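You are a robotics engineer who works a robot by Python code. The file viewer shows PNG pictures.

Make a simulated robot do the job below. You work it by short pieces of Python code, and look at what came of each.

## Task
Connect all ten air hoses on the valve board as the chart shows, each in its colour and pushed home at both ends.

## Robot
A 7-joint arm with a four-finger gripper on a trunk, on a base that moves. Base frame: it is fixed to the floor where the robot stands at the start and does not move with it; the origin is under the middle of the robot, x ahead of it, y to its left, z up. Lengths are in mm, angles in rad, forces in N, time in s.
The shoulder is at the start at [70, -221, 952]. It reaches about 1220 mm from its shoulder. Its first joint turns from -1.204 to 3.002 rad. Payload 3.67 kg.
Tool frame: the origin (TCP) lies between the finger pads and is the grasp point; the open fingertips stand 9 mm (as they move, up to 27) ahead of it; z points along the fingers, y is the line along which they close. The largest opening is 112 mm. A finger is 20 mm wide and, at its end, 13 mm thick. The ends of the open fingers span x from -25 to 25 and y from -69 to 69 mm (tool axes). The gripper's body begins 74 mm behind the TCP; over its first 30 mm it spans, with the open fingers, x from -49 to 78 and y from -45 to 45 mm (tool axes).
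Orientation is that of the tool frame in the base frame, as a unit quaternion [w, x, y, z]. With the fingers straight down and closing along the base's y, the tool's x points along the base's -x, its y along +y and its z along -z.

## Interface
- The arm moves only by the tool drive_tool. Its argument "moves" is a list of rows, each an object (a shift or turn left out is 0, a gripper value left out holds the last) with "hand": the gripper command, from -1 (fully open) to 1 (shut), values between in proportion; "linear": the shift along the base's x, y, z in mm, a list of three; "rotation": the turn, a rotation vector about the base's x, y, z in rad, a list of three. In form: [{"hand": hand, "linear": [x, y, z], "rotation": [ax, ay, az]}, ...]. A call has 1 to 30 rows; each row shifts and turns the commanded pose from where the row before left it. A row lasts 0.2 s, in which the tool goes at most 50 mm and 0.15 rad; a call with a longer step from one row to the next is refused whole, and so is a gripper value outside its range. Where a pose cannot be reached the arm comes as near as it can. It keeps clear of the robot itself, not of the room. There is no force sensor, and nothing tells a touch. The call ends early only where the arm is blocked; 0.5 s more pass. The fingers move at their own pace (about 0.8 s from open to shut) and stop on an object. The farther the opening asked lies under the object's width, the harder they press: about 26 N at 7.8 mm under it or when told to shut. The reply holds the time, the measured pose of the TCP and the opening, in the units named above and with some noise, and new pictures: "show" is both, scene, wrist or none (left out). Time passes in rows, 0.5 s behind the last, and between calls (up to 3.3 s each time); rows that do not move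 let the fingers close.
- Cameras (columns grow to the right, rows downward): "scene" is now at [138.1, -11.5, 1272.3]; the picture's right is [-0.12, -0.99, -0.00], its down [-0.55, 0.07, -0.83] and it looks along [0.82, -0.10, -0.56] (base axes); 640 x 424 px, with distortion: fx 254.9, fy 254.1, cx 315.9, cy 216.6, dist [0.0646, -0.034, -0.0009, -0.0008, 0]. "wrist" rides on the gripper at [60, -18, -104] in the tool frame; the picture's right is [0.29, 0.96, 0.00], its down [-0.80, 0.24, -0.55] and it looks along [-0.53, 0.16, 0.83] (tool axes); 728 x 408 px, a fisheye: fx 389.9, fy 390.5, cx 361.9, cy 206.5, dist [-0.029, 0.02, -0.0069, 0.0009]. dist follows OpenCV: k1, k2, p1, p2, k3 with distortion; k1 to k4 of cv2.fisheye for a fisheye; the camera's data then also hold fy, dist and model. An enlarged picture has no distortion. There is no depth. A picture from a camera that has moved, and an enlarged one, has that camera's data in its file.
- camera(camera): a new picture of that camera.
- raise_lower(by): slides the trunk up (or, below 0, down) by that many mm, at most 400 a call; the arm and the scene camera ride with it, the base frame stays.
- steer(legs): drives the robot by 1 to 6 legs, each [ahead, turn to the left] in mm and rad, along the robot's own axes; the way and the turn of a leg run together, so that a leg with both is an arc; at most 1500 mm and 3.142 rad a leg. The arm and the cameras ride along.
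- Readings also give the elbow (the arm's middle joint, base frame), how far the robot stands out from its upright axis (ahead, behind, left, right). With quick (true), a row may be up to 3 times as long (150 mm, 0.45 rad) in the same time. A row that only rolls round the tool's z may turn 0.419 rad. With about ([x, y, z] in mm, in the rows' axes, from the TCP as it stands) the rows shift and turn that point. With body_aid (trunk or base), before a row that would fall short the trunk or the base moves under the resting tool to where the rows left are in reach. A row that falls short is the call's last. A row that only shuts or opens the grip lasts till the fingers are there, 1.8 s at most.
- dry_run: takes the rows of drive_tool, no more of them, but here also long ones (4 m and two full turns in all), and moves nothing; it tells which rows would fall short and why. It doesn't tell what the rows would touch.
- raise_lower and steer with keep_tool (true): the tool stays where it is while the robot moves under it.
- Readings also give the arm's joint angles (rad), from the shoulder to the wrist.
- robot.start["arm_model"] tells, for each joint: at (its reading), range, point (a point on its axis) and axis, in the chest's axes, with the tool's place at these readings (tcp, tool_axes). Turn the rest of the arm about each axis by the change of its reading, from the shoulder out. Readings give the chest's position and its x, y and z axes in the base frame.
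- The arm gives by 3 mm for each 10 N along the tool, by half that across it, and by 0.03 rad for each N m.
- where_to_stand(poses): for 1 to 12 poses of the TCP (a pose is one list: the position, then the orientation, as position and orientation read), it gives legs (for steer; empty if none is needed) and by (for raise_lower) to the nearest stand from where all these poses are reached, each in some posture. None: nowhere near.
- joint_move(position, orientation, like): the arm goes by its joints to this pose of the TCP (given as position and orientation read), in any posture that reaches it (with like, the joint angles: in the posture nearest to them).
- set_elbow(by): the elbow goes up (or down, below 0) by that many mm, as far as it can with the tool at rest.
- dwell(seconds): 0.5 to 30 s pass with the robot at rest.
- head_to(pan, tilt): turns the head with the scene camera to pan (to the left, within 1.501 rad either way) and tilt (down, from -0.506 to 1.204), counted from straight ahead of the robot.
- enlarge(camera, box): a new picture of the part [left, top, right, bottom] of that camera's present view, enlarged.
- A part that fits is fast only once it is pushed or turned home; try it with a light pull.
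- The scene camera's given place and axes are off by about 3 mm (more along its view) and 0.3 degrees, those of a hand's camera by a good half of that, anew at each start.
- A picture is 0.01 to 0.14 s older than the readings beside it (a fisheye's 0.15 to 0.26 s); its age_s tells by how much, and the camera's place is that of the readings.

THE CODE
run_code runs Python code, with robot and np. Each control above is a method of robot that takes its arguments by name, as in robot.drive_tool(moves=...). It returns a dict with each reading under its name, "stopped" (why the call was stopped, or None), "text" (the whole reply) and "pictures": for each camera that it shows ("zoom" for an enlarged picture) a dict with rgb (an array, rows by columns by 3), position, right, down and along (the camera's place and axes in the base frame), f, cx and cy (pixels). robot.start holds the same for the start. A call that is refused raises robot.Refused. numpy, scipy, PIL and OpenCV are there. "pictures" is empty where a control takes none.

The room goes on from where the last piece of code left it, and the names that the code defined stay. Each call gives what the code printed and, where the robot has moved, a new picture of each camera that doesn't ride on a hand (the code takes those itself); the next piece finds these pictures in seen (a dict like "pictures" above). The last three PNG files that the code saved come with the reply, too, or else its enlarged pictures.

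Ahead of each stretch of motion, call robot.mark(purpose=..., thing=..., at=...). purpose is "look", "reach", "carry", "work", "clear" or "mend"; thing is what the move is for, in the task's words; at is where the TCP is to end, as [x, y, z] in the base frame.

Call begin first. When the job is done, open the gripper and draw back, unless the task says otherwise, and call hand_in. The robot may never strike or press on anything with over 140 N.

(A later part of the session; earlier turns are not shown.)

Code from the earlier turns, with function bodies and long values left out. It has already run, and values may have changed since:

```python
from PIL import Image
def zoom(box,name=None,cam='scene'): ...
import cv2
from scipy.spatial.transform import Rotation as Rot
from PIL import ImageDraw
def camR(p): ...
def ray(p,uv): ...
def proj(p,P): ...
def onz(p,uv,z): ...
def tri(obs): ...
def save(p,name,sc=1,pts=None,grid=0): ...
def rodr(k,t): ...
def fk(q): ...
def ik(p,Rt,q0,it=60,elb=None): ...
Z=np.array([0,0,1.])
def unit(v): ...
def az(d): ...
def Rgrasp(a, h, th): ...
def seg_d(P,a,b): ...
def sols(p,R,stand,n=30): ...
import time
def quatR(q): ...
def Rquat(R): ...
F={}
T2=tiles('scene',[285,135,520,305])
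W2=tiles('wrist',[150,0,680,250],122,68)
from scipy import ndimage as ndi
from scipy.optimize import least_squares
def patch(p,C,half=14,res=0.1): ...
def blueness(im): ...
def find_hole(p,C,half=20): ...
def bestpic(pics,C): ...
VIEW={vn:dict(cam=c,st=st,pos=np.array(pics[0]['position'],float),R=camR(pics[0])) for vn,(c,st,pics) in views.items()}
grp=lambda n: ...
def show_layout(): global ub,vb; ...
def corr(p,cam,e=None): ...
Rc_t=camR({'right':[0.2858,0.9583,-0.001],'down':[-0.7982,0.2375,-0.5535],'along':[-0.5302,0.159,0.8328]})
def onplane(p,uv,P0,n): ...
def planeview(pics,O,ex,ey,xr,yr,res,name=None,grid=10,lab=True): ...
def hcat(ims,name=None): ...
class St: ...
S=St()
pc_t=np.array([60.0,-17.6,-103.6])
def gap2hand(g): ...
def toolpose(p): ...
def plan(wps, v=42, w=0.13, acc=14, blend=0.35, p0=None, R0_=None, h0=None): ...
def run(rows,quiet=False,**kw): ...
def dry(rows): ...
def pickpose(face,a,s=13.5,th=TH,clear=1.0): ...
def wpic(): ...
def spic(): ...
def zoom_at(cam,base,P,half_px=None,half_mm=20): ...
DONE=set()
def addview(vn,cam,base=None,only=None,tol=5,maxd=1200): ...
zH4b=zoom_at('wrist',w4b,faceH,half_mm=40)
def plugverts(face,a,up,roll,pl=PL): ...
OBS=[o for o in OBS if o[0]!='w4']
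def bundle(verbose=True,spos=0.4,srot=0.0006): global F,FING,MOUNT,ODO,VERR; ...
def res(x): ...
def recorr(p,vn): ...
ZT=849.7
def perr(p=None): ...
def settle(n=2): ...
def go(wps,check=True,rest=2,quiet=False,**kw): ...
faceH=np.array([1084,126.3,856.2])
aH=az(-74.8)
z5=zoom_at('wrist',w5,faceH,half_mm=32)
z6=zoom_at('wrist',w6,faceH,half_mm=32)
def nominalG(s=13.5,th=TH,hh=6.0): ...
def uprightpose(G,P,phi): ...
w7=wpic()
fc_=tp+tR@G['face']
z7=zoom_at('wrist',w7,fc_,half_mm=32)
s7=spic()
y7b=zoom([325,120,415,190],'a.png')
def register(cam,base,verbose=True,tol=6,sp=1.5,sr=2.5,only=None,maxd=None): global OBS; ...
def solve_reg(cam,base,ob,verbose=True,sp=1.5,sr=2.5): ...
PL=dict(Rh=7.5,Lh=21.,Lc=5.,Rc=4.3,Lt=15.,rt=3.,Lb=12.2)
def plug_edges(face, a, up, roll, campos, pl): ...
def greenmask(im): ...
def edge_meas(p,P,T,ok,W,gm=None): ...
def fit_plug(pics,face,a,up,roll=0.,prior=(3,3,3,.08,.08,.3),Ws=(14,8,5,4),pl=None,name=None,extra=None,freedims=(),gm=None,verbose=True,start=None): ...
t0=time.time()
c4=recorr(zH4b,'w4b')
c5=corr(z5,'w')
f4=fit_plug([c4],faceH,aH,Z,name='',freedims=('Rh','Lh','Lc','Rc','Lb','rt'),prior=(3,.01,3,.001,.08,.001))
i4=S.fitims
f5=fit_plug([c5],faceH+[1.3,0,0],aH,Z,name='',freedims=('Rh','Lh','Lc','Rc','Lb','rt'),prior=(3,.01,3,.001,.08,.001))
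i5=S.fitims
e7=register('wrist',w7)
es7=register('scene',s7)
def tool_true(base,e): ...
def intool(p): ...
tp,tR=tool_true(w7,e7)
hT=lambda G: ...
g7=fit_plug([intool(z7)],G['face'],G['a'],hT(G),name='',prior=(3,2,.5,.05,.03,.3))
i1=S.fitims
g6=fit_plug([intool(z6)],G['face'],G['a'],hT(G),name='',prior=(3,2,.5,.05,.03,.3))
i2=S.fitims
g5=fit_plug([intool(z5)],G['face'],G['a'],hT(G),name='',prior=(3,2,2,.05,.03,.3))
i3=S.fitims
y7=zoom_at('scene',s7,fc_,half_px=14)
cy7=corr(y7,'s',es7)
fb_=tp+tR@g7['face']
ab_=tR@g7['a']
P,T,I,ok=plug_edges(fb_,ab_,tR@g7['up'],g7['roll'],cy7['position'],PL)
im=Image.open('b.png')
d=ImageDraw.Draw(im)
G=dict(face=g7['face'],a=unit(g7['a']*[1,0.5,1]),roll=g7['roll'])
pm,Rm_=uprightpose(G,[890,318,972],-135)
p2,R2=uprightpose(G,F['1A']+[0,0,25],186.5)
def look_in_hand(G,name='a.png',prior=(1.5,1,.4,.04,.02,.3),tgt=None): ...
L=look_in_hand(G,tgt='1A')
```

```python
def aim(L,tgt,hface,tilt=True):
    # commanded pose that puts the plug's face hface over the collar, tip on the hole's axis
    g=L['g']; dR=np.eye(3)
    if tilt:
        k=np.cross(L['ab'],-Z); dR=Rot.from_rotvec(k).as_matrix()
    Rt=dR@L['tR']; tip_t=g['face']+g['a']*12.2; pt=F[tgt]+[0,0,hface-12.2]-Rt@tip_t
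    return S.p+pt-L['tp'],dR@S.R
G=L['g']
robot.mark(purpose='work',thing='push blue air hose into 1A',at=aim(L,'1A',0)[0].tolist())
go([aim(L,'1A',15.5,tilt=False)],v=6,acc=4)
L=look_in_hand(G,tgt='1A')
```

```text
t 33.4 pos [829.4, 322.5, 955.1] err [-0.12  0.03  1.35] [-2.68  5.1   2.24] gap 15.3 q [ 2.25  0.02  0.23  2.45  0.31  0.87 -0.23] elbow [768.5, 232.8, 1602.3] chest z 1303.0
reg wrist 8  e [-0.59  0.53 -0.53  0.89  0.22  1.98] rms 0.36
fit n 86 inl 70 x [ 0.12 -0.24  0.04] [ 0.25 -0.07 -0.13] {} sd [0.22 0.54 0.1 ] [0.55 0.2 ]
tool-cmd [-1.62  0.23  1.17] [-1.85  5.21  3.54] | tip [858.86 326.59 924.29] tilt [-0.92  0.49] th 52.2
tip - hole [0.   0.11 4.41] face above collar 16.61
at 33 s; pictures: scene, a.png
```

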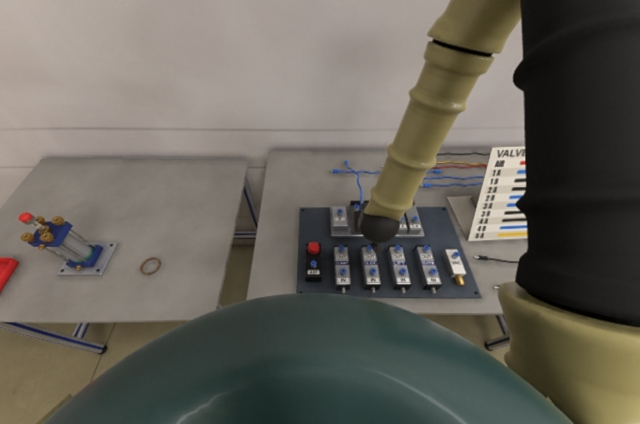

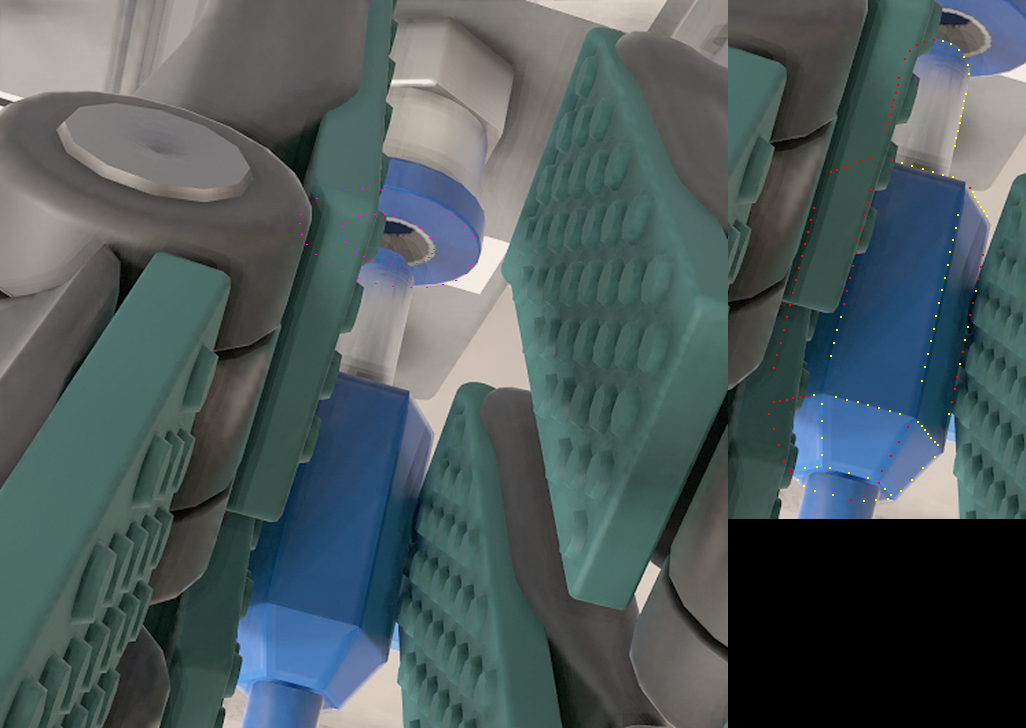

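```python
G=L['g']
go([(S.p+[0,0,-11],None)],v=4,acc=4)
L=look_in_hand(G,tgt='1A')
```

```text
t 34.5 pos [828.4, 323.2, 945.6] err [-1.12  0.73  2.85] [-2.3  -1.85  2.39] gap 15.3 q [ 2.22  0.02  0.23  2.44  0.3   0.89 -0.23] elbow [776.3, 233.7, 1589.0] chest z 1303.0
reg wrist 5 ['CLAMP OUT', '2A', '3A', '3B', '4A'] e [-1.98  0.62  0.63 -0.31  0.37  0.58] rms 0.41
fit n 87 inl 67 x [-0.02 -0.29 -0.01] [-0.58 -0.19 -0.04] {} sd [0.22 0.54 0.1 ] [0.56 0.21]
tool-cmd [-1.59  0.37  2.18] [-1.05 -1.53  3.61] | tip [859.6  326.73 914.52] tilt [0.06 0.42] th 52.8
tip - hole [ 0.75  0.25 -5.35] face above collar 6.85
at 35 s; pictures: scene, a.png
```

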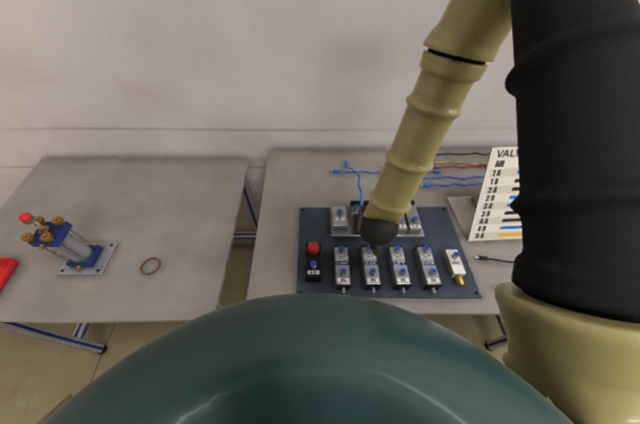

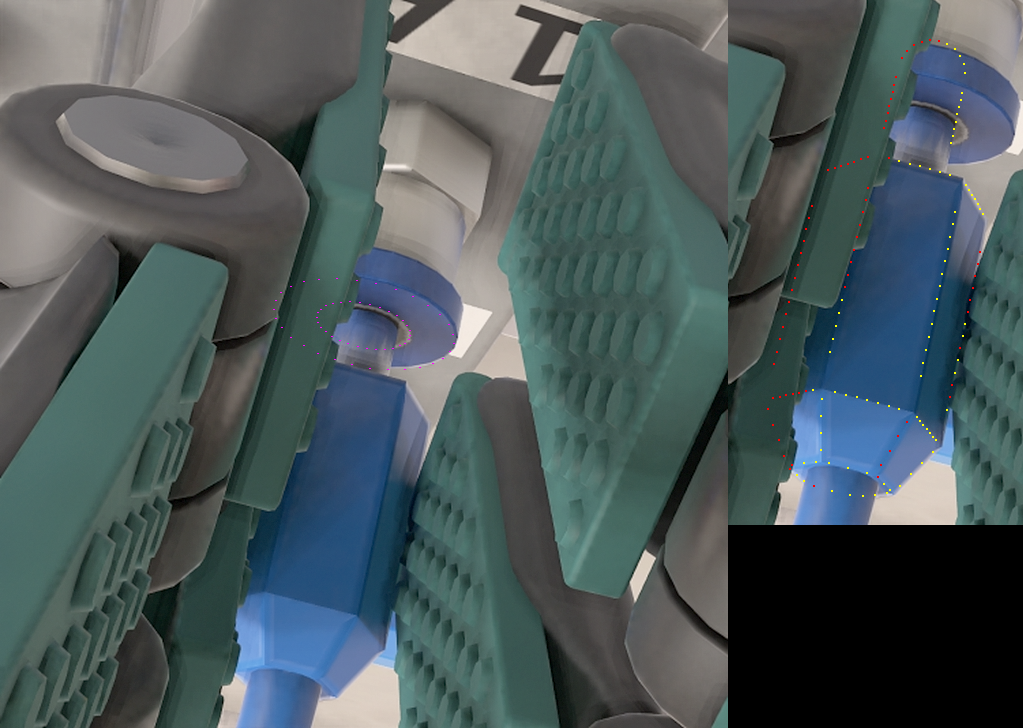

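```python
go([(S.p+[0,0,-10],None)],v=4,acc=4)
L=look_in_hand(G,tgt='1A')
```

```text
t 35.7 pos [827.5, 322.7, 936.5] err [-2.02  0.23  3.75] [  0.82 -11.81   1.12] gap 15.3 q [ 2.2   0.02  0.23  2.44  0.29  0.92 -0.22] elbow [783.0, 231.2, 1579.3] chest z 1302.5
reg wrist 3 ['CLAMP OUT', '2A', '3A'] e [-1.06  0.92  0.2   2.    0.07  1.57] rms 0.47
fit n 82 inl 67 x [ 0.05 -0.38  0.06] [ 0.01 -0.35 -0.37] {} sd [0.2  0.49 0.11] [0.51 0.28]
tool-cmd [-1.9   0.65  4.6 ] [  1.54 -11.46   2.37] | tip [859.47 327.05 907.2 ] tilt [0.07 0.34] th 52.2
tip - hole [  0.62   0.57 -12.67] face above collar -0.47
at 36 s; pictures: scene, a.png
```

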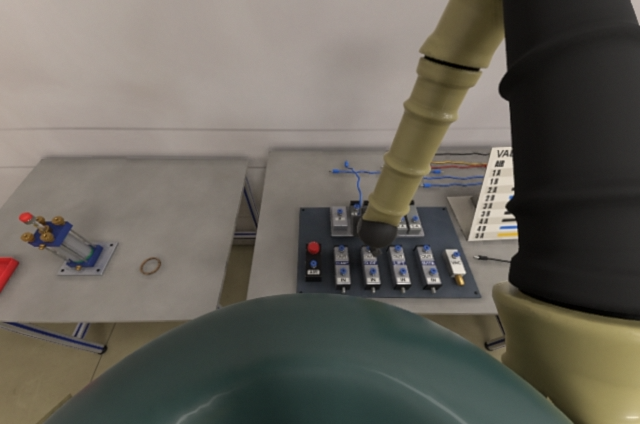

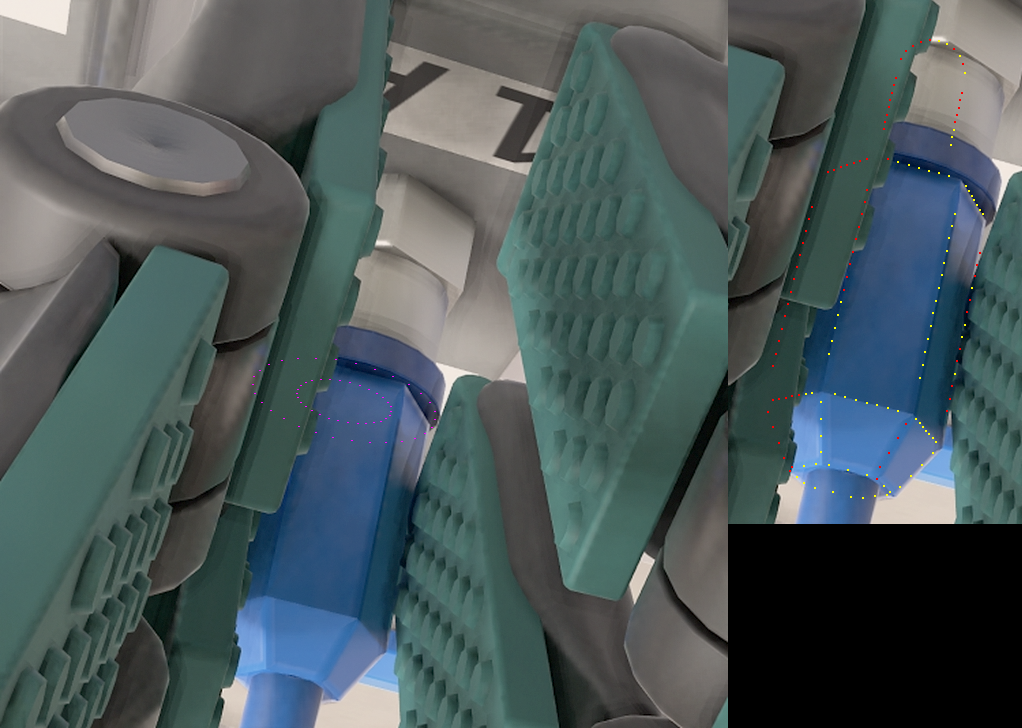

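```python
Lhome=L
go([(S.p+[0,0,8],None)],v=4,acc=4)
L=look_in_hand(G,tgt='1A')
```

```text
t 36.6 pos [830.5, 322.5, 939.3] err [ 0.98  0.03 -1.45] [-1.37 15.32  2.9 ] gap 15.3 q [ 2.22  0.02  0.23  2.44  0.3   0.88 -0.23] elbow [777.6, 231.9, 1585.6] chest z 1301.9
reg wrist 4 ['CLAMP OUT', '2A', '3A', '4A'] e [-1.26  0.56 -0.16  1.57  0.97  2.85] rms 0.28
fit n 84 inl 71 x [-0.08 -0.04 -0.03] [-0.22 -0.71 -0.16] {} sd [0.2  0.48 0.1 ] [0.58 0.24]
tool-cmd [-1.17  0.61 -1.85] [-0.75 14.74  4.52] | tip [859.17 326.75 908.06] tilt [-1.16 -0.13] th 52.4
tip - hole [  0.31   0.26 -11.82] face above collar 0.38
at 37 s; pictures: scene, a.png
```

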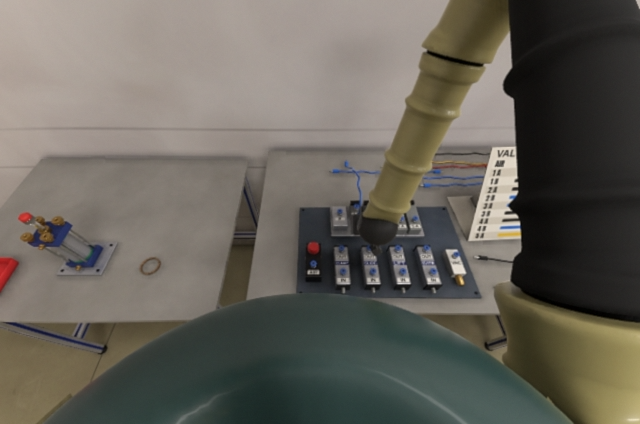

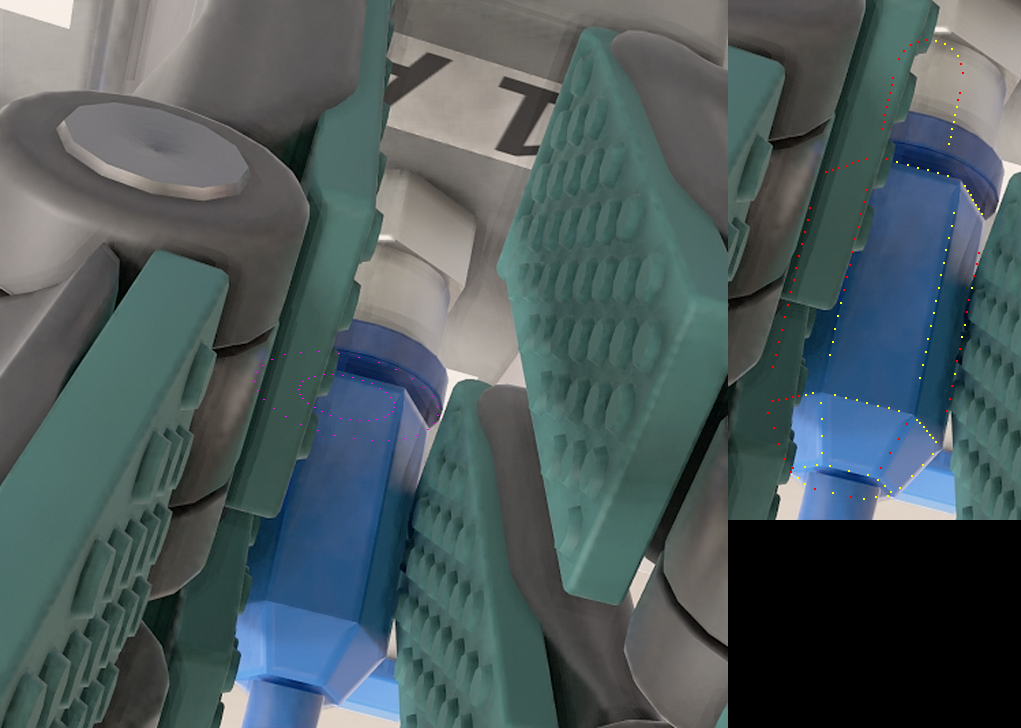

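```python
Lpull=L
robot.mark(purpose='clear',thing='blue air hose in 1A',at=(S.p+[-50,0,60]).tolist())
run([{'hand':1.0,'linear':[0,0,-2.5]},{'hand':gap2hand(24)},{'hand':gap2hand(24)},{'hand':gap2hand(24)}])
w=wpic(); e=register('wrist',w); z=zoom_at('wrist',w,F['1A']+[0,0,2],half_mm=30)
gg=fit_plug([corr(z,'w',e)],F['1A'],-Z,az(186.5),0,name='',prior=(2,.2,.2,.02,.02,.3)); print(gg['face']-F['1A'])
def crop(z,P,e,h=90):
    u=proj(corr(z,'w',e),P); return Image.fromarray(z['rgb']).point(lambda v:int(255*(v/255)**0.6)).crop((int(u[0]-h),int(u[1]-h),int(u[0]+h),int(u[1]+h))).resize((4*h,4*h),Image.LANCZOS)
hcat([crop(Lhome['z'],F['1A'],Lhome['e']),crop(Lpull['z'],F['1A'],Lpull['e']),crop(z,F['1A'],e)],'a.png'); save(w,'b.png')
zoom([315,145,395,205],'c.png');
```

```text
t 37.7 pos [828.5, 321.7, 939.6] err [-1.02 -0.77  1.35] [3.24 1.02 4.22] gap 23.5 q [ 2.21  0.02  0.23  2.44  0.29  0.9  -0.23] elbow [780.2, 233.2, 1586.3] chest z 1302.1
reg wrist 3 ['CLAMP OUT', '3A', '4A'] e [ 0.5   0.73  0.08  0.17 -0.22  1.46] rms 0.06
fit n 108 inl 73 x [-0.18  0.01 -0.01] [ 1.28 -0.07 -3.12] {} sd [0.11 0.19 0.06] [0.49 0.24]
[-0.23 -0.05  0.19]
at 38 s; pictures: scene, a.png, b.png, c.png
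```

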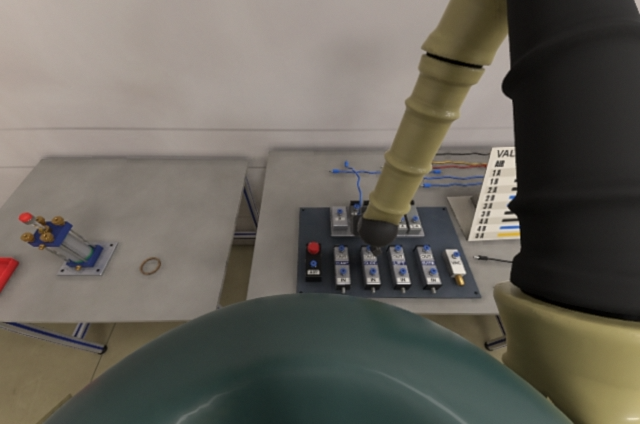

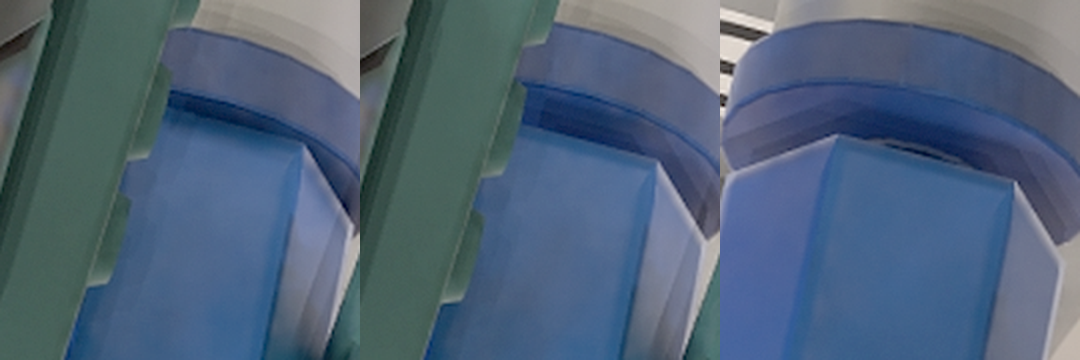

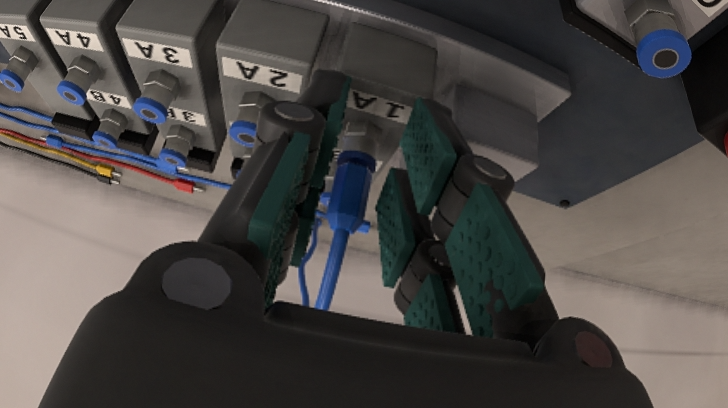

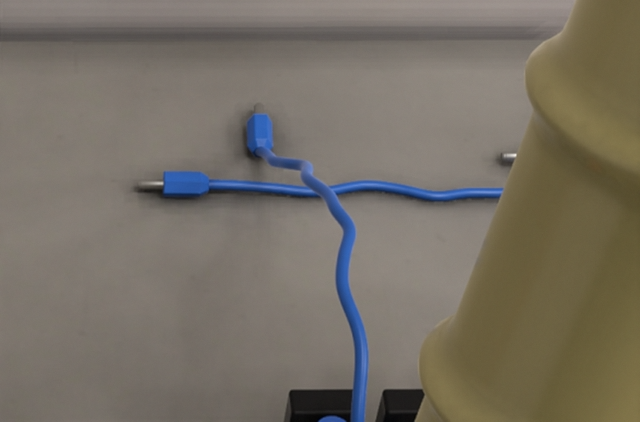

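```python
w8=w; e8=e
z=zoom_at('wrist',w8,F['1A']+[0,0,8],half_mm=30); cz=corr(z,'w',e8)
gg=fit_plug([cz],F['1A']+[0,0,1.5],-Z,az(186.5),0,name='',prior=(3,1,1,.08,.08,.3),Ws=(24,14,8,5,4)); print(gg['face']-F['1A'],np.degrees(gg['a']))
im=Image.fromarray(z['rgb']).point(lambda v:int(255*(v/255)**0.7)); d=ImageDraw.Draw(im)
for rr_,dz in((4.15,0),(8,0),(8,-3)):
    for q in proj(cz,[F['1A']+rr_*az(t)+[0,0,dz] for t in range(0,360,10)]): d.point([q[0],q[1]],fill=(255,0,255))
hcat([im]+S.fitims,'a.png')
```

```text
fit n 144 inl 123 x [ 0.22 -0.77  0.28] [ 1.58 -0.3   1.43] {} sd [0.17 0.4  0.07] [0.49 0.21]
[0.47 0.28 1.28] [ -1.54  -0.48 -57.27]
at 38 s; pictures: a.png
```

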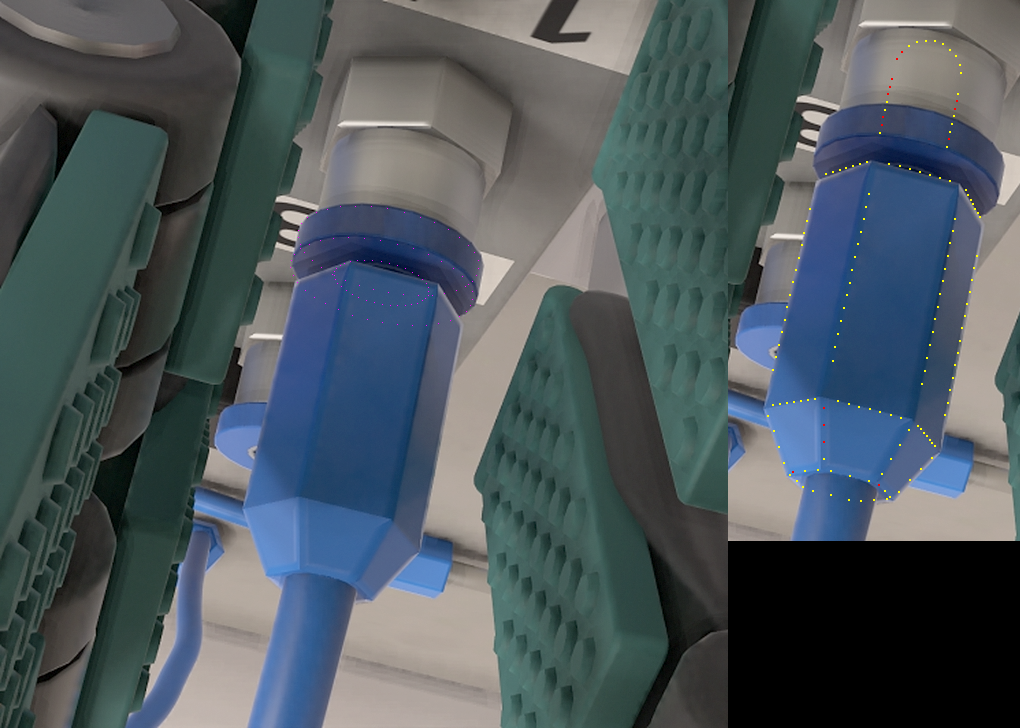

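```python
def seat_fit(z,e,tgt,phi,roll=0,g0=0.7,verbose=True,cam='w'):
    cz=corr(z,cam,e)
    gg=fit_plug([cz],F[tgt]+[0,0,g0],-Z,az(phi),roll,name='',prior=(3,.3,.3,.04,.04,.3),Ws=(20,12,7,4,4),gm=lambda P:P[:,2]>F[tgt][2]-2.5,verbose=False)
    if verbose: print(tgt,'face-collar',gg['face']-F[tgt],'tilt',np.degrees(gg['a'][:2]),'inl',gg['inl'])
    return gg
ims=[]
for zz,ee in((Lhome['z'],Lhome['e']),(Lpull['z'],Lpull['e']),(z,e8)):
    seat_fit(zz,ee,'1A',186.5); 
    ims.append(planeview([corr(zz,'w',ee)],F['1A']+az(186.5)*6.5,az(96.5),-Z,(-8,10),(-8,10),0.04,grid=2).point(lambda v:int(255*(v/255)**0.6)))
hcat(ims,'a.png');
```

```text
1A face-collar [ 0.03  0.1  -0.28] tilt [ 0.12 -0.33] inl 69
1A face-collar [-0.09  0.01  0.73] tilt [-0.65 -0.31] inl 65
1A face-collar [0.06 0.15 1.65] tilt [-0.29 -0.19] inl 111
at 38 s; pictures: a.png
```

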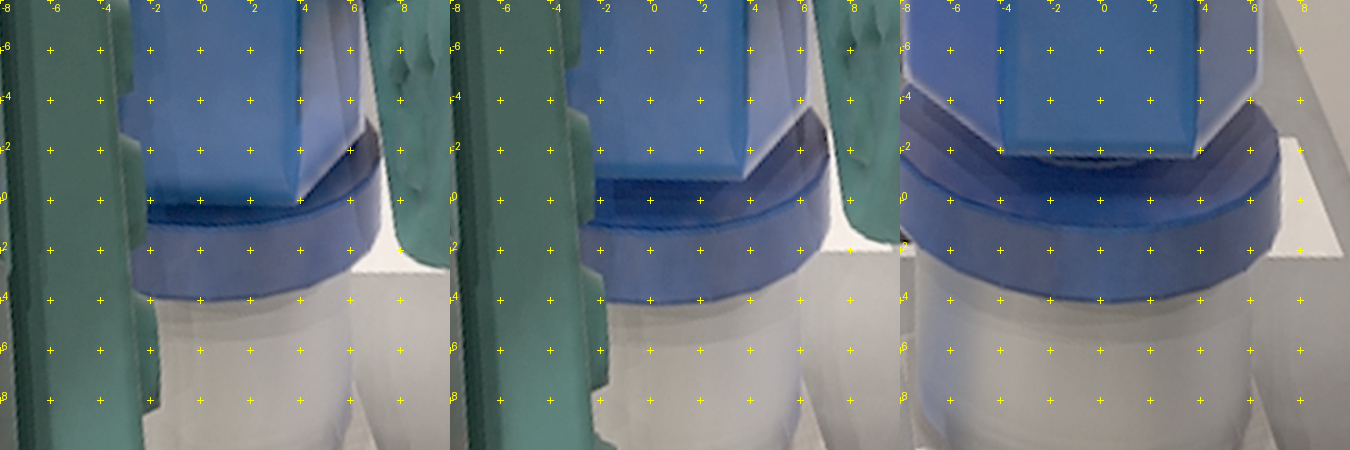

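```python
def state(tgt,phi,roll=0,label=''):
    w=wpic(); e=register('wrist',w,verbose=False); tp,tR=tool_true(w,e); z=zoom_at('wrist',w,F[tgt]+[0,0,8],half_mm=30)
    gg=seat_fit(z,e,tgt,phi,roll,verbose=False)
    print(label,'gap %.2f'%(gg['face'][2]-F[tgt][2]),'inl',gg['inl'],'tool-cmd',tp-S.p,'rot',Rot.from_matrix(tR@S.R.T).as_rotvec()*1000,'face in tool',tR.T@(gg['face']-tp))
    return planeview([corr(z,'w',e)],F[tgt]+az(phi)*6.5,az(phi-90),-Z,(-6,8),(-6,6),0.05,grid=2).point(lambda v:int(255*(v/255)**0.6))
robot.mark(purpose='mend',thing='push blue air hose home in 1A',at=(S.p+[0,0,-2]).tolist())
run([{'hand':1.0}]); 
run([{'hand':1.0},{'linear':[0,0,-3]},{'linear':[0,0,-3]},{'linear':[0,0,-3]},{'linear':[0,0,-1.5]},{},{}]); i1=state('1A',186.5,label='push'); i1.save('a.png')
```

```text
t 38.3 pos [828.7, 321.5, 939.4] err [-0.82 -0.97  1.15] [3.24 1.02 4.22] gap 15.0 q [ 2.21  0.02  0.23  2.44  0.29  0.9  -0.23] elbow [781.7, 229.8, 1585.1] chest z 1302.1
t 40.0 pos [827.0, 322.6, 937.4] err [-2.52  0.13  9.65] [  3.96 -11.61   4.29] gap 15.0 q [ 2.2   0.02  0.23  2.44  0.28  0.92 -0.22] elbow [785.0, 231.2, 1578.6] chest z 1301.0
push gap -0.53 inl 63 tool-cmd [-2.31  0.23  9.03] rot [  4.32 -12.82   3.56] face in tool [-14.27   0.1   33.31]
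at 40 s; pictures: scene, a.png
```

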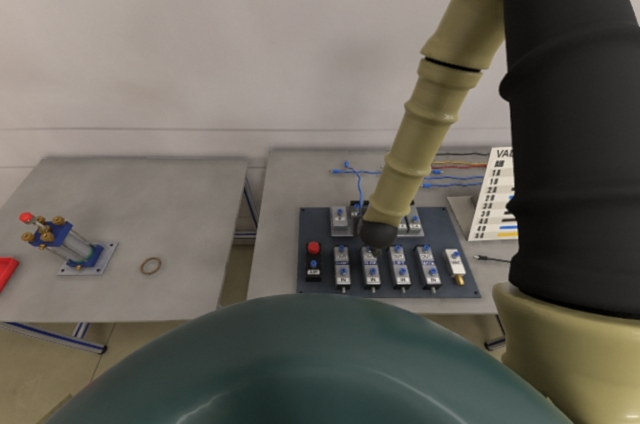

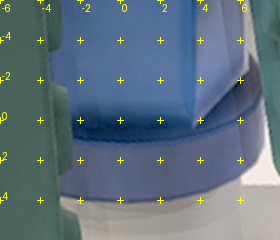

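```python
run([{'linear':[0,0,4]},{'linear':[0,0,4]},{'linear':[0,0,2.2]},{},{}]); i2=state('1A',186.5,label='pull')
robot.dwell(seconds=1.0); i3=state('1A',186.5,label='pull+1s'); hcat([i1,i2,i3],'a.png');
```

```text
t 41.1 pos [828.4, 322.3, 937.4] err [-1.12 -0.17 -0.55] [0.88 9.11 3.57] gap 15.0 q [ 2.21  0.02  0.23  2.43  0.29  0.89 -0.23] elbow [780.8, 234.3, 1580.8] chest z 1302.1
pull gap -0.21 inl 62 tool-cmd [-1.73  0.3  -0.58] rot [0.07 8.41 5.46] face in tool [-14.49   0.3   32.95]
pull+1s gap -0.20 inl 58 tool-cmd [-1.73  0.34 -0.57] rot [0.29 7.86 5.36] face in tool [-14.4    0.26  32.9 ]
at 42 s; pictures: scene, a.png
```

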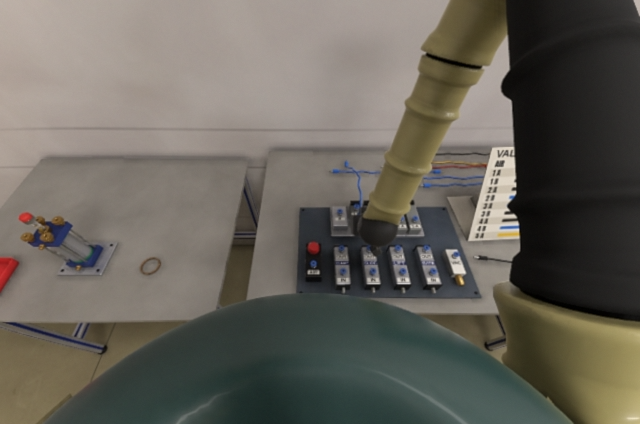

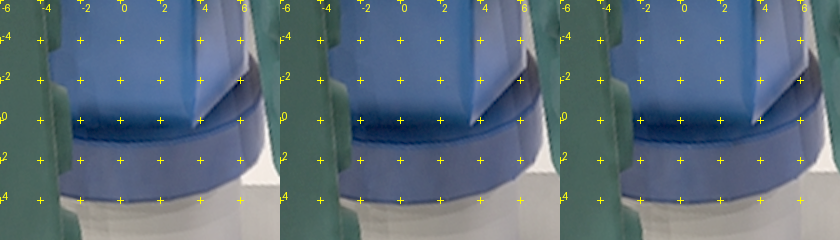

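```python
run([{'linear':[0,0,2.2]},{},{}]); i1=state('1A',186.5,label='pull2')
robot.dwell(seconds=1.0); i2=state('1A',186.5,label='pull2+1s'); hcat([i1,i2],'a.png');
```

```text
t 42.8 pos [828.6, 322.3, 937.7] err [-0.92 -0.17 -2.45] [-0.12 15.4   5.43] gap 15.0 q [ 2.21  0.02  0.23  2.43  0.29  0.88 -0.23] elbow [780.6, 232.5, 1583.2] chest z 1302.2
pull2 gap -0.05 inl 60 tool-cmd [-1.52  0.3  -2.52] rot [-0.47 15.85  5.74] face in tool [-14.39   0.32  32.72]
pull2+1s gap -0.04 inl 61 tool-cmd [-1.51  0.3  -2.52] rot [-0.29 15.52  5.84] face in tool [-14.39   0.32  32.71]
at 44 s; pictures: scene, a.png
```

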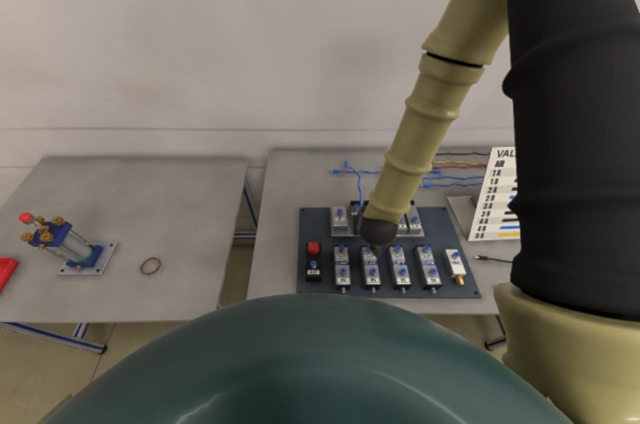

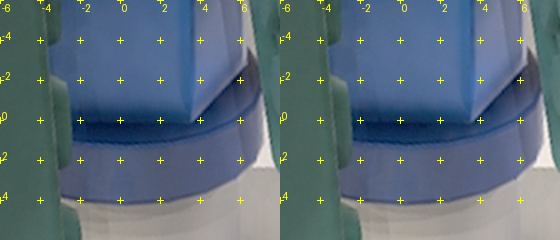

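```python
robot.mark(purpose='clear',thing='blue air hose in 1A',at=(S.p+[-50,0,60]).tolist())
run([{'hand':1.0,'linear':[0,0,-2.8]},{'hand':gap2hand(26)},{'hand':gap2hand(26)},{'hand':gap2hand(26)}])
i1=state('1A',186.5,label='released'); DONE.add('1A')
s9=spic(); es9=register('scene',s9); y9=zoom([335,152,365,180],None); cy9=corr(y9,'s',es9)
w9=wpic(); e9=register('wrist',w9); z9=zoom([285,205,345,315],None,'wrist'); cz9=corr(z9,'w',e9)
hcat([Image.fromarray(y9['rgb']),i1],'a.png'); save(z9,'b.png')
```

```text
t 44.9 pos [830.2, 322.0, 938.0] err [ 0.68 -0.47  0.65] [2.25 7.3  6.08] gap 25.6 q [ 2.21  0.02  0.23  2.43  0.29  0.89 -0.23] elbow [779.0, 232.1, 1582.7] chest z 1302.3
released gap -0.11 inl 89 tool-cmd [-0.84  0.19  0.81] rot [2.24 5.39 6.56] face in tool [-13.16   0.39  32.94]
reg scene 12  e [ 1.06  0.9  -0.52 -0.72  0.85 -0.37] rms 0.54
reg wrist 3 ['CLAMP OUT', '3A', '4A'] e [-0.62 -0.43  0.3   0.58 -0.44  2.51] rms 0.16
at 45 s; pictures: scene, a.png, b.png
```

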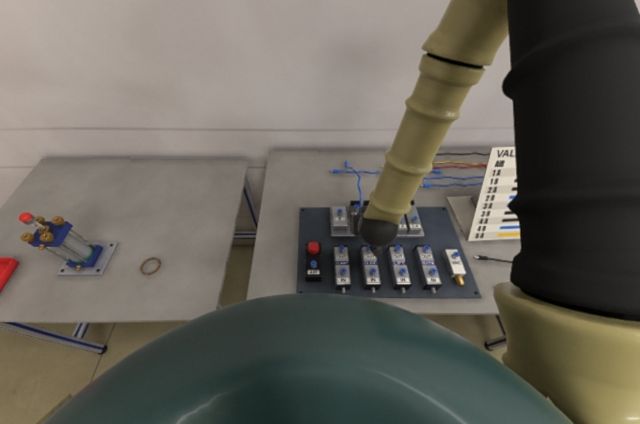

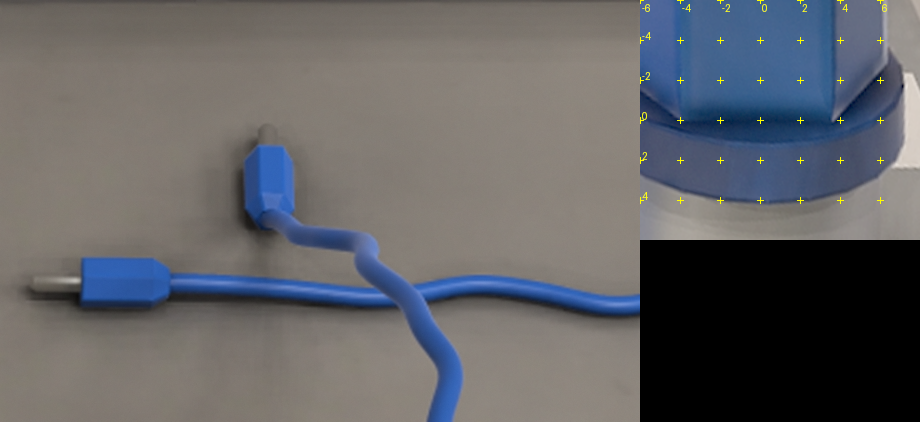

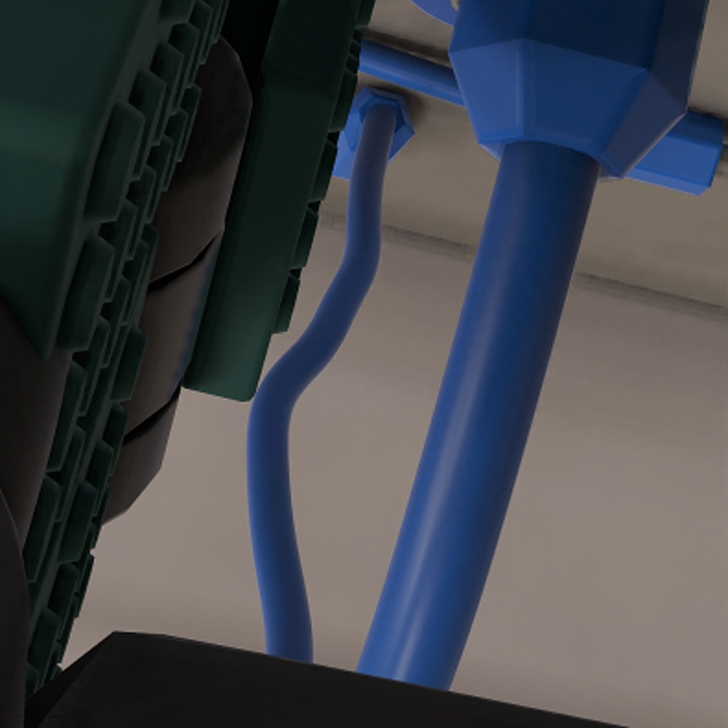

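```python
tl,rs=tri([(cy9,(268,208)),(cz9,(380,104))]); print('tail',tl,rs)
tipg=onz(cy9,(268,131),ZT+3); print('tip ball if on table',tipg,np.linalg.norm(tipg-tl))
a9=unit(tipg-tl); f9=fit_plug([cy9],tipg-a9*12.2,a9,Z,name='a.png',prior=(3,1,3,.15,.15,.5),Ws=(10,6,4)); print(f9['face'],f9['a'],np.degrees(np.arcsin(-f9['a'][2])),np.degrees(np.arctan2(f9['a'][1],f9['a'][0])),np.degrees(f9['roll']))
for a_,b_ in [((298,235),(372,152)),((362,243),(362,262)),((372,262),(345,300)),((405,297),(290,372)),((449,372),(270,440))]: print(tri([(cy9,a_),(cz9,b_)]))
y9b=zoom([320,150,390,225],None); cy9b=corr(y9b,'s',es9)
cw=[(376,130),(366,190),(364,255),(330,320),(290,372),(268,430),(270,520),(284,600),(292,655)]
im=Image.fromarray(y9b['rgb']); d=ImageDraw.Draw(im)
for i,u in enumerate(cw):
    o,dd=ray(cz9,u); Pq=np.array([o+dd*(x-o[0])/dd[0] for x in range(980,1200,20)]); U=proj(cy9b,Pq)
    for q,P in zip(U,Pq): d.point([q[0],q[1]],fill=(255,255,0))
    print(i,Pq[[0,5,10]].round().tolist())
im.save('b.png')
```

```text
tail [1171.51  370.61  850.87] [0.59, 0.59]
tip ball if on table [1204.03  371.46  852.7 ] 32.58821775494489
fit n 162 inl 156 x [0.23 0.05 0.54] [-3.23 -1.55  1.85] {} sd [0.94 0.95 0.12] [0.69 0.41]
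[1192.1   370.87  851.52] [ 1.    0.05 -0.  ] 0.004880178531512379 3.0409000446750594 1.8504858153390704
(array([1139.3 ,  363.99,  870.17]), [2.16, 2.16])
(array([1101.19,  353.92,  901.22]), [8.24, 8.24])
(array([1084.82,  350.83,  910.75]), [7.01, 7.01])
(array([1055.94,  342.03,  927.75]), [5.33, 5.33])
(array([1012.6 ,  333.38,  944.33]), [6.35, 6.35])
0 [[980.0, 337.0, 912.0], [1080.0, 355.0, 882.0], [1180.0, 373.0, 853.0]]
1 [[980.0, 338.0, 918.0], [1080.0, 356.0, 892.0], [1180.0, 374.0, 865.0]]
2 [[980.0, 339.0, 925.0], [1080.0, 358.0, 902.0], [1180.0, 376.0, 878.0]]
3 [[980.0, 337.0, 933.0], [1080.0, 355.0, 912.0], [1180.0, 373.0, 892.0]]
4 [[980.0, 334.0, 940.0], [1080.0, 351.0, 921.0], [1180.0, 368.0, 903.0]]
5 [[980.0, 334.0, 946.0], [1080.0, 350.0, 930.0], [1180.0, 366.0, 914.0]]
6 [[980.0, 336.0, 955.0], [1080.0, 353.0, 943.0], [1180.0, 371.0, 930.0]]
7 [[980.0, 339.0, 963.0], [1080.0, 358.0, 953.0], [1180.0, 377.0, 944.0]]
8 [[980.0, 341.0, 968.0], [1080.0, 361.0, 960.0], [1180.0, 380.0, 953.0]]
at 45 s; pictures: a.png, b.png
```

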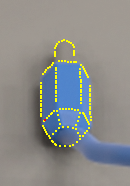

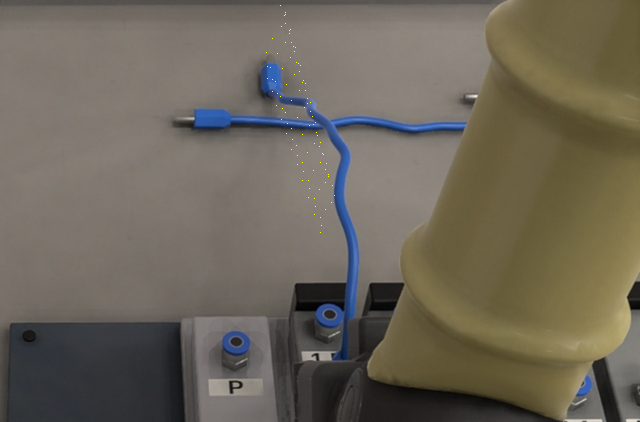

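```python
face2=onz(cy9,proj(cy9,f9['face']),ZT+6.5); a2=az(3.0); print(face2)
stand=(250.5,403.5,6.0,1302)
def showsols(p,R,n=60,stand=stand,zmin=1150):
    S_=[s_ for s_ in sols(p,R,stand,n) if s_[1][2]>zmin]; S_.sort(key=lambda s_:(np.sign(s_[0][5]),s_[1][1]))
    for s_ in S_[::max(1,len(S_)//12)]: print(s_[0],s_[1].round(),round(s_[2]))
pp2,Rp2=pickpose(face2,a2,th=52); showsols(pp2,Rp2)
print('left lean'); showsols(*uprightpose(nominalG(13.5,52),F['SLIDE OUT'],96.5),n=30)
zb=[recorr(p,'s2') for p in T2]; wb=[recorr(p,'w2') for p in W2]
ims=[]
for zz in(910,916,922): ims.append(hcat([planeview(q,[740,462,zz],[0,-1,0],[-1,0,0],(-30,30),(-30,30),0.3) for q in(zb,wb)]))
hcat(ims,'a.png');
```

```text
[1186.92  371.14  856.2 ]
[ 1.25  0.65  1.46  1.67 -2.82 -1.06 -1.63] [ 784.  -50. 1161.] 178
[ 1.93  0.11  0.31  1.67 -2.75 -0.7  -0.52] [ 843.  199. 1451.] 330
[ 1.97 -0.06  0.14  1.67 -2.82 -0.64 -0.25] [ 830.  277. 1468.] 359
[ 1.97 -0.14  0.06  1.67 -2.86 -0.61 -0.11] [ 821.  315. 1470.] 369
[1.48 0.6  1.14 1.67 0.38 0.98 1.75] [ 814.  -26. 1247.] 192
[1.53 0.58 1.07 1.67 0.39 0.96 1.8 ] [ 820.  -17. 1265.] 197
[1.63 0.52 0.91 1.67 0.41 0.92 1.93] [ 831.    7. 1307.] 214
[1.78 0.39 0.66 1.67 0.42 0.84 2.16] [ 844.   66. 1374.] 256
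[1.82 0.32 0.57 1.67 0.42 0.81 2.27] [ 847.   96. 1397.] 276
[1.93 0.1  0.3  1.67 0.39 0.7  2.63] [ 842.  201. 1452.] 331
[ 1.97 -0.11  0.09  1.67  0.3   0.62  2.98] [ 824.  302. 1470.] 366
[ 1.97 -0.27 -0.07  1.67  0.2   0.58 -3.  ] [ 802.  376. 1465.] 380
[ 1.97 -0.27 -0.07  1.67  0.19  0.58 -3.  ] [ 802.  378. 1465.] 380
[ 1.97 -0.28 -0.08  1.67  0.19  0.58 -2.98] [ 801.  381. 1464.] 380
[ 1.95 -0.4  -0.2   1.67  0.1   0.56 -2.74] [ 781.  433. 1449.] 381
left lean
[ 2.    0.15  0.64  2.21 -1.49 -1.29 -2.94] [ 828.  183. 1493.] 382
[ 2.17 -0.11  0.45  2.21 -1.33 -0.96 -3.  ] [ 778.  311. 1564.] 382
[ 2.17 -0.12  0.44  2.21 -1.32 -0.94 -3.  ] [ 775.  317. 1566.] 382
[ 2.17 -0.12  0.44  2.21 -1.32 -0.94 -3.  ] [ 775.  317. 1566.] 382
[ 2.17 -0.13  0.44  2.21 -1.32 -0.94 -3.  ] [ 775.  318. 1566.] 382
[2.   0.16 0.65 2.21 1.64 1.3  0.2 ] [ 829.  180. 1490.] 382
[2.09 0.03 0.55 2.21 1.72 1.13 0.18] [ 808.  242. 1532.] 382
[ 2.27 -0.37  0.31  2.21  2.04  0.68  0.  ] [ 710.  429. 1586.] 382
[ 2.28 -0.39  0.3   2.21  2.06  0.66 -0.01] [ 705.  437. 1586.] 382
[ 2.28 -0.4   0.3   2.21  2.07  0.65 -0.02] [ 703.  441. 1586.] 382
[ 2.28 -0.4   0.3   2.21  2.07  0.65 -0.02] [ 702.  442. 1585.] 382
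[ 2.28 -0.4   0.3   2.21  2.07  0.65 -0.02] [ 701.  443. 1585.] 382
at 45 s; pictures: a.png
```

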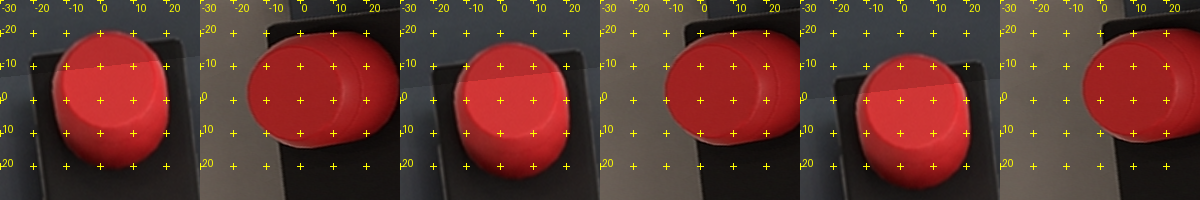

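```python
tp7,tR7=tool_true(w7,e7); cam_t=tR7.T@(corr(s7,'s',es7)['position']-tp7); print(cam_t)
big=corr(s7,'s',es7); c7=corr(y7b,'s',es7)
sg=np.sign(cam_t[1])
hcat([planeview([c7,],tp7+tR7@[0,sg*yy,0],tR7[:,2],tR7[:,0],(-220,60),(-110,110),0.45,grid=20).point(lambda v:int(255*(v/255)**0.6)) for yy in(20,)]+[planeview([big],tp7,tR7[:,2],tR7[:,0],(-300,60),(-110,130),0.5,grid=20).point(lambda v:int(255*(v/255)**0.6))],'a.png')
print('right lean'); showsols(*uprightpose(nominalG(13.5,52),F['SLIDE OUT'],276.5),n=30)
```

```text
[-337.69  631.86 -474.23]
right lean
[ 2.04  1.1   0.51  2.29 -1.2  -0.42 -0.94] [ 629. -236. 1389.] 253
[ 2.09  1.05  0.44  2.29 -1.12 -0.36 -1.  ] [ 641. -223. 1410.] 253
[ 2.18  0.91  0.28  2.29 -0.77 -0.24 -1.31] [ 671. -182. 1462.] 253
[ 2.19  0.9   0.27  2.29 -0.7  -0.23 -1.37] [ 674. -176. 1467.] 253
[ 2.22  0.83  0.21  2.29 -0.36 -0.19 -1.69] [ 688. -152. 1489.] 253
[ 2.22  0.81  0.19  2.29 -0.23 -0.18 -1.81] [ 692. -145. 1496.] 253
[ 2.23  0.8   0.19  2.29 -0.2  -0.18 -1.84] [ 693. -143. 1497.] 253
[ 2.24  0.74  0.15  2.29  0.16 -0.18 -2.19] [ 703. -121. 1513.] 253
[ 2.25  0.7   0.12  2.29  0.43 -0.19 -2.45] [ 711. -103. 1525.] 253
[ 2.26  0.56  0.03  2.29  0.97 -0.29 -2.94] [ 734.  -43. 1555.] 253
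[ 2.26  0.55  0.03  2.29  0.98 -0.3  -2.95] [ 735.  -41. 1556.] 253
[ 2.26  0.54  0.02  2.29  1.01 -0.31 -2.97] [ 737.  -36. 1558.] 253
[ 2.26  0.53  0.02  2.29  1.02 -0.31 -2.98] [ 738.  -33. 1559.] 253
[ 2.26  0.53  0.02  2.29  1.03 -0.32 -2.99] [ 738.  -31. 1560.] 253
[ 2.21  0.1  -0.21  2.29  1.46 -0.76  3.  ] [ 782.  179. 1584.] 253
[ 2.18 -0.04 -0.29  2.29  1.52 -0.92  2.99] [ 786.  249. 1571.] 253
[ 2.15 -0.14 -0.35  2.29  1.57 -1.03  2.98] [ 786.  299. 1555.] 252
[ 2.14 -0.14 -0.35  2.29  1.57 -1.03  2.98] [ 786.  300. 1554.] 252
[ 2.03 -0.38 -0.52  2.29  1.66 -1.31  3.  ] [ 776.  411. 1492.] 252
[ 2.03 -0.39 -0.53  2.29  1.67 -1.32  3.  ] [ 775.  416. 1489.] 253
[ 2.19 -0.02 -0.28  2.29 -1.63  0.89 -0.15] [ 786.  236. 1574.] 253
[ 2.03 -0.38 -0.53  2.29 -1.48  1.31 -0.15] [ 775.  412. 1492.] 253
at 45 s; pictures: a.png
```

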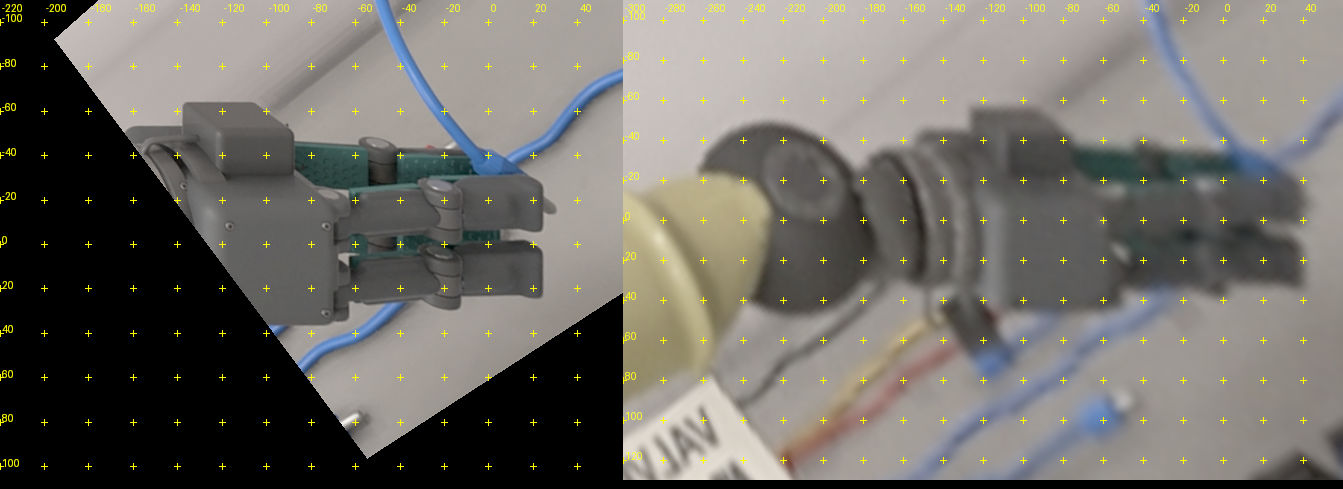

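```python
TH=53
def rollz(R,deg): return R@rodr(Z,np.radians(deg))
def twistpath(Ra,Rb,sign,fr):
    # orientation a fraction fr from Ra to Rb: the tool's axis goes the short way, the roll about it in the given sense (+ raises joint 7)
    k=np.cross(Ra[:,2],Rb[:,2]); ang=np.arctan2(np.linalg.norm(k),Ra[:,2]@Rb[:,2]); k=unit(k) if ang>1e-6 else Z
    M=(rodr(k,ang)@Ra).T@Rb; ro=np.arctan2(M[1,0],M[0,0])
    if sign>0 and ro<0: ro+=2*np.pi
    if sign<0 and ro>0: ro-=2*np.pi
    return rodr(k,ang*fr)@Ra@rodr(Z,ro*fr)
def plan(wps,v=42,w=0.13,acc=14,blend=0.35,p0=None,R0_=None,h0=None,_old=plan): return _old(wps,v,w,acc,blend,p0,R0_,h0)
pp2,Rp2=pickpose(face2,a2,s=14,th=TH)
pa=S.p-S.R[:,2]*45
wps=[(pa,None,gap2hand(30)),([900,335,1085],twistpath(S.R,Rp2,1,.33),gap2hand(34)),([1080,360,1040],twistpath(S.R,Rp2,1,.75)),(pp2+[0,0,50],Rp2)]
rows,poses=plan(wps,v=45,w=0.145,acc=15); print(len(rows),dry(rows))
```

```text
26 every row is in reach
at 45 s; pictures: scene
```

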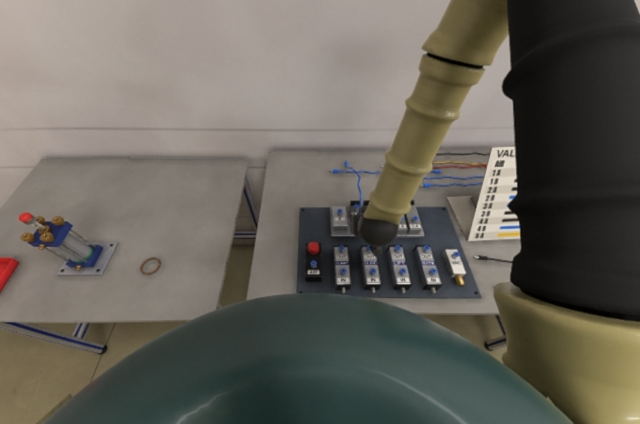

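```python
robot.mark(purpose='reach',thing='free end of the blue air hose',at=pp2.tolist())
run(rows+settle(2))
def look_on_table(face,a,name='a.png',prior=(4,.3,4,.02,.15,.2),Ws=(24,14,8,5,4),half=34,roll=0.,reg=True):
    w=wpic(); e=register('wrist',w,maxd=330) if reg else np.zeros(6); z=zoom_at('wrist',w,face-a*5,half_mm=half); cz=corr(z,'w',e); tp,tR=tool_true(w,e)
    g=fit_plug([cz],face,a,Z,roll,name='',prior=prior,Ws=Ws)
    print('face',g['face'],'az %.1f dip %.1f'%(np.degrees(np.arctan2(g['a'][1],g['a'][0])),np.degrees(np.arcsin(-g['a'][2]))),'tool-cmd',tp-S.p,Rot.from_matrix(tR@S.R.T).as_rotvec()*1000)
    if name: hcat([Image.fromarray(w['rgb'])]+S.fitims,name)
    return dict(w=w,e=e,z=z,cz=cz,tp=tp,tR=tR,g=g)
T=look_on_table(face2,a2)
```

```text
t 51.2 pos [1168.2, 369.2, 937.2] err [ 1.61 -0.88  0.41] [-2.57 -2.34 -2.26] gap 26.6 q [1.6  0.59 1.06 1.72 0.43 0.99 1.78] elbow [820.0, -25.4, 1296.4] chest z 1302.5
reg wrist none
fit n 153 inl 132 x [ 0.67 -0.06 -0.82] [-0.18 -0.2   2.02] {} sd [0.1  0.27 0.04] [0.48 0.16]
face [1187.54  372.03  856.11] az 3.2 dip 0.2 tool-cmd [ 0.82  1.17 -1.19] [-2.53 -0.27 -3.01]
at 51 s; pictures: scene, a.png
```

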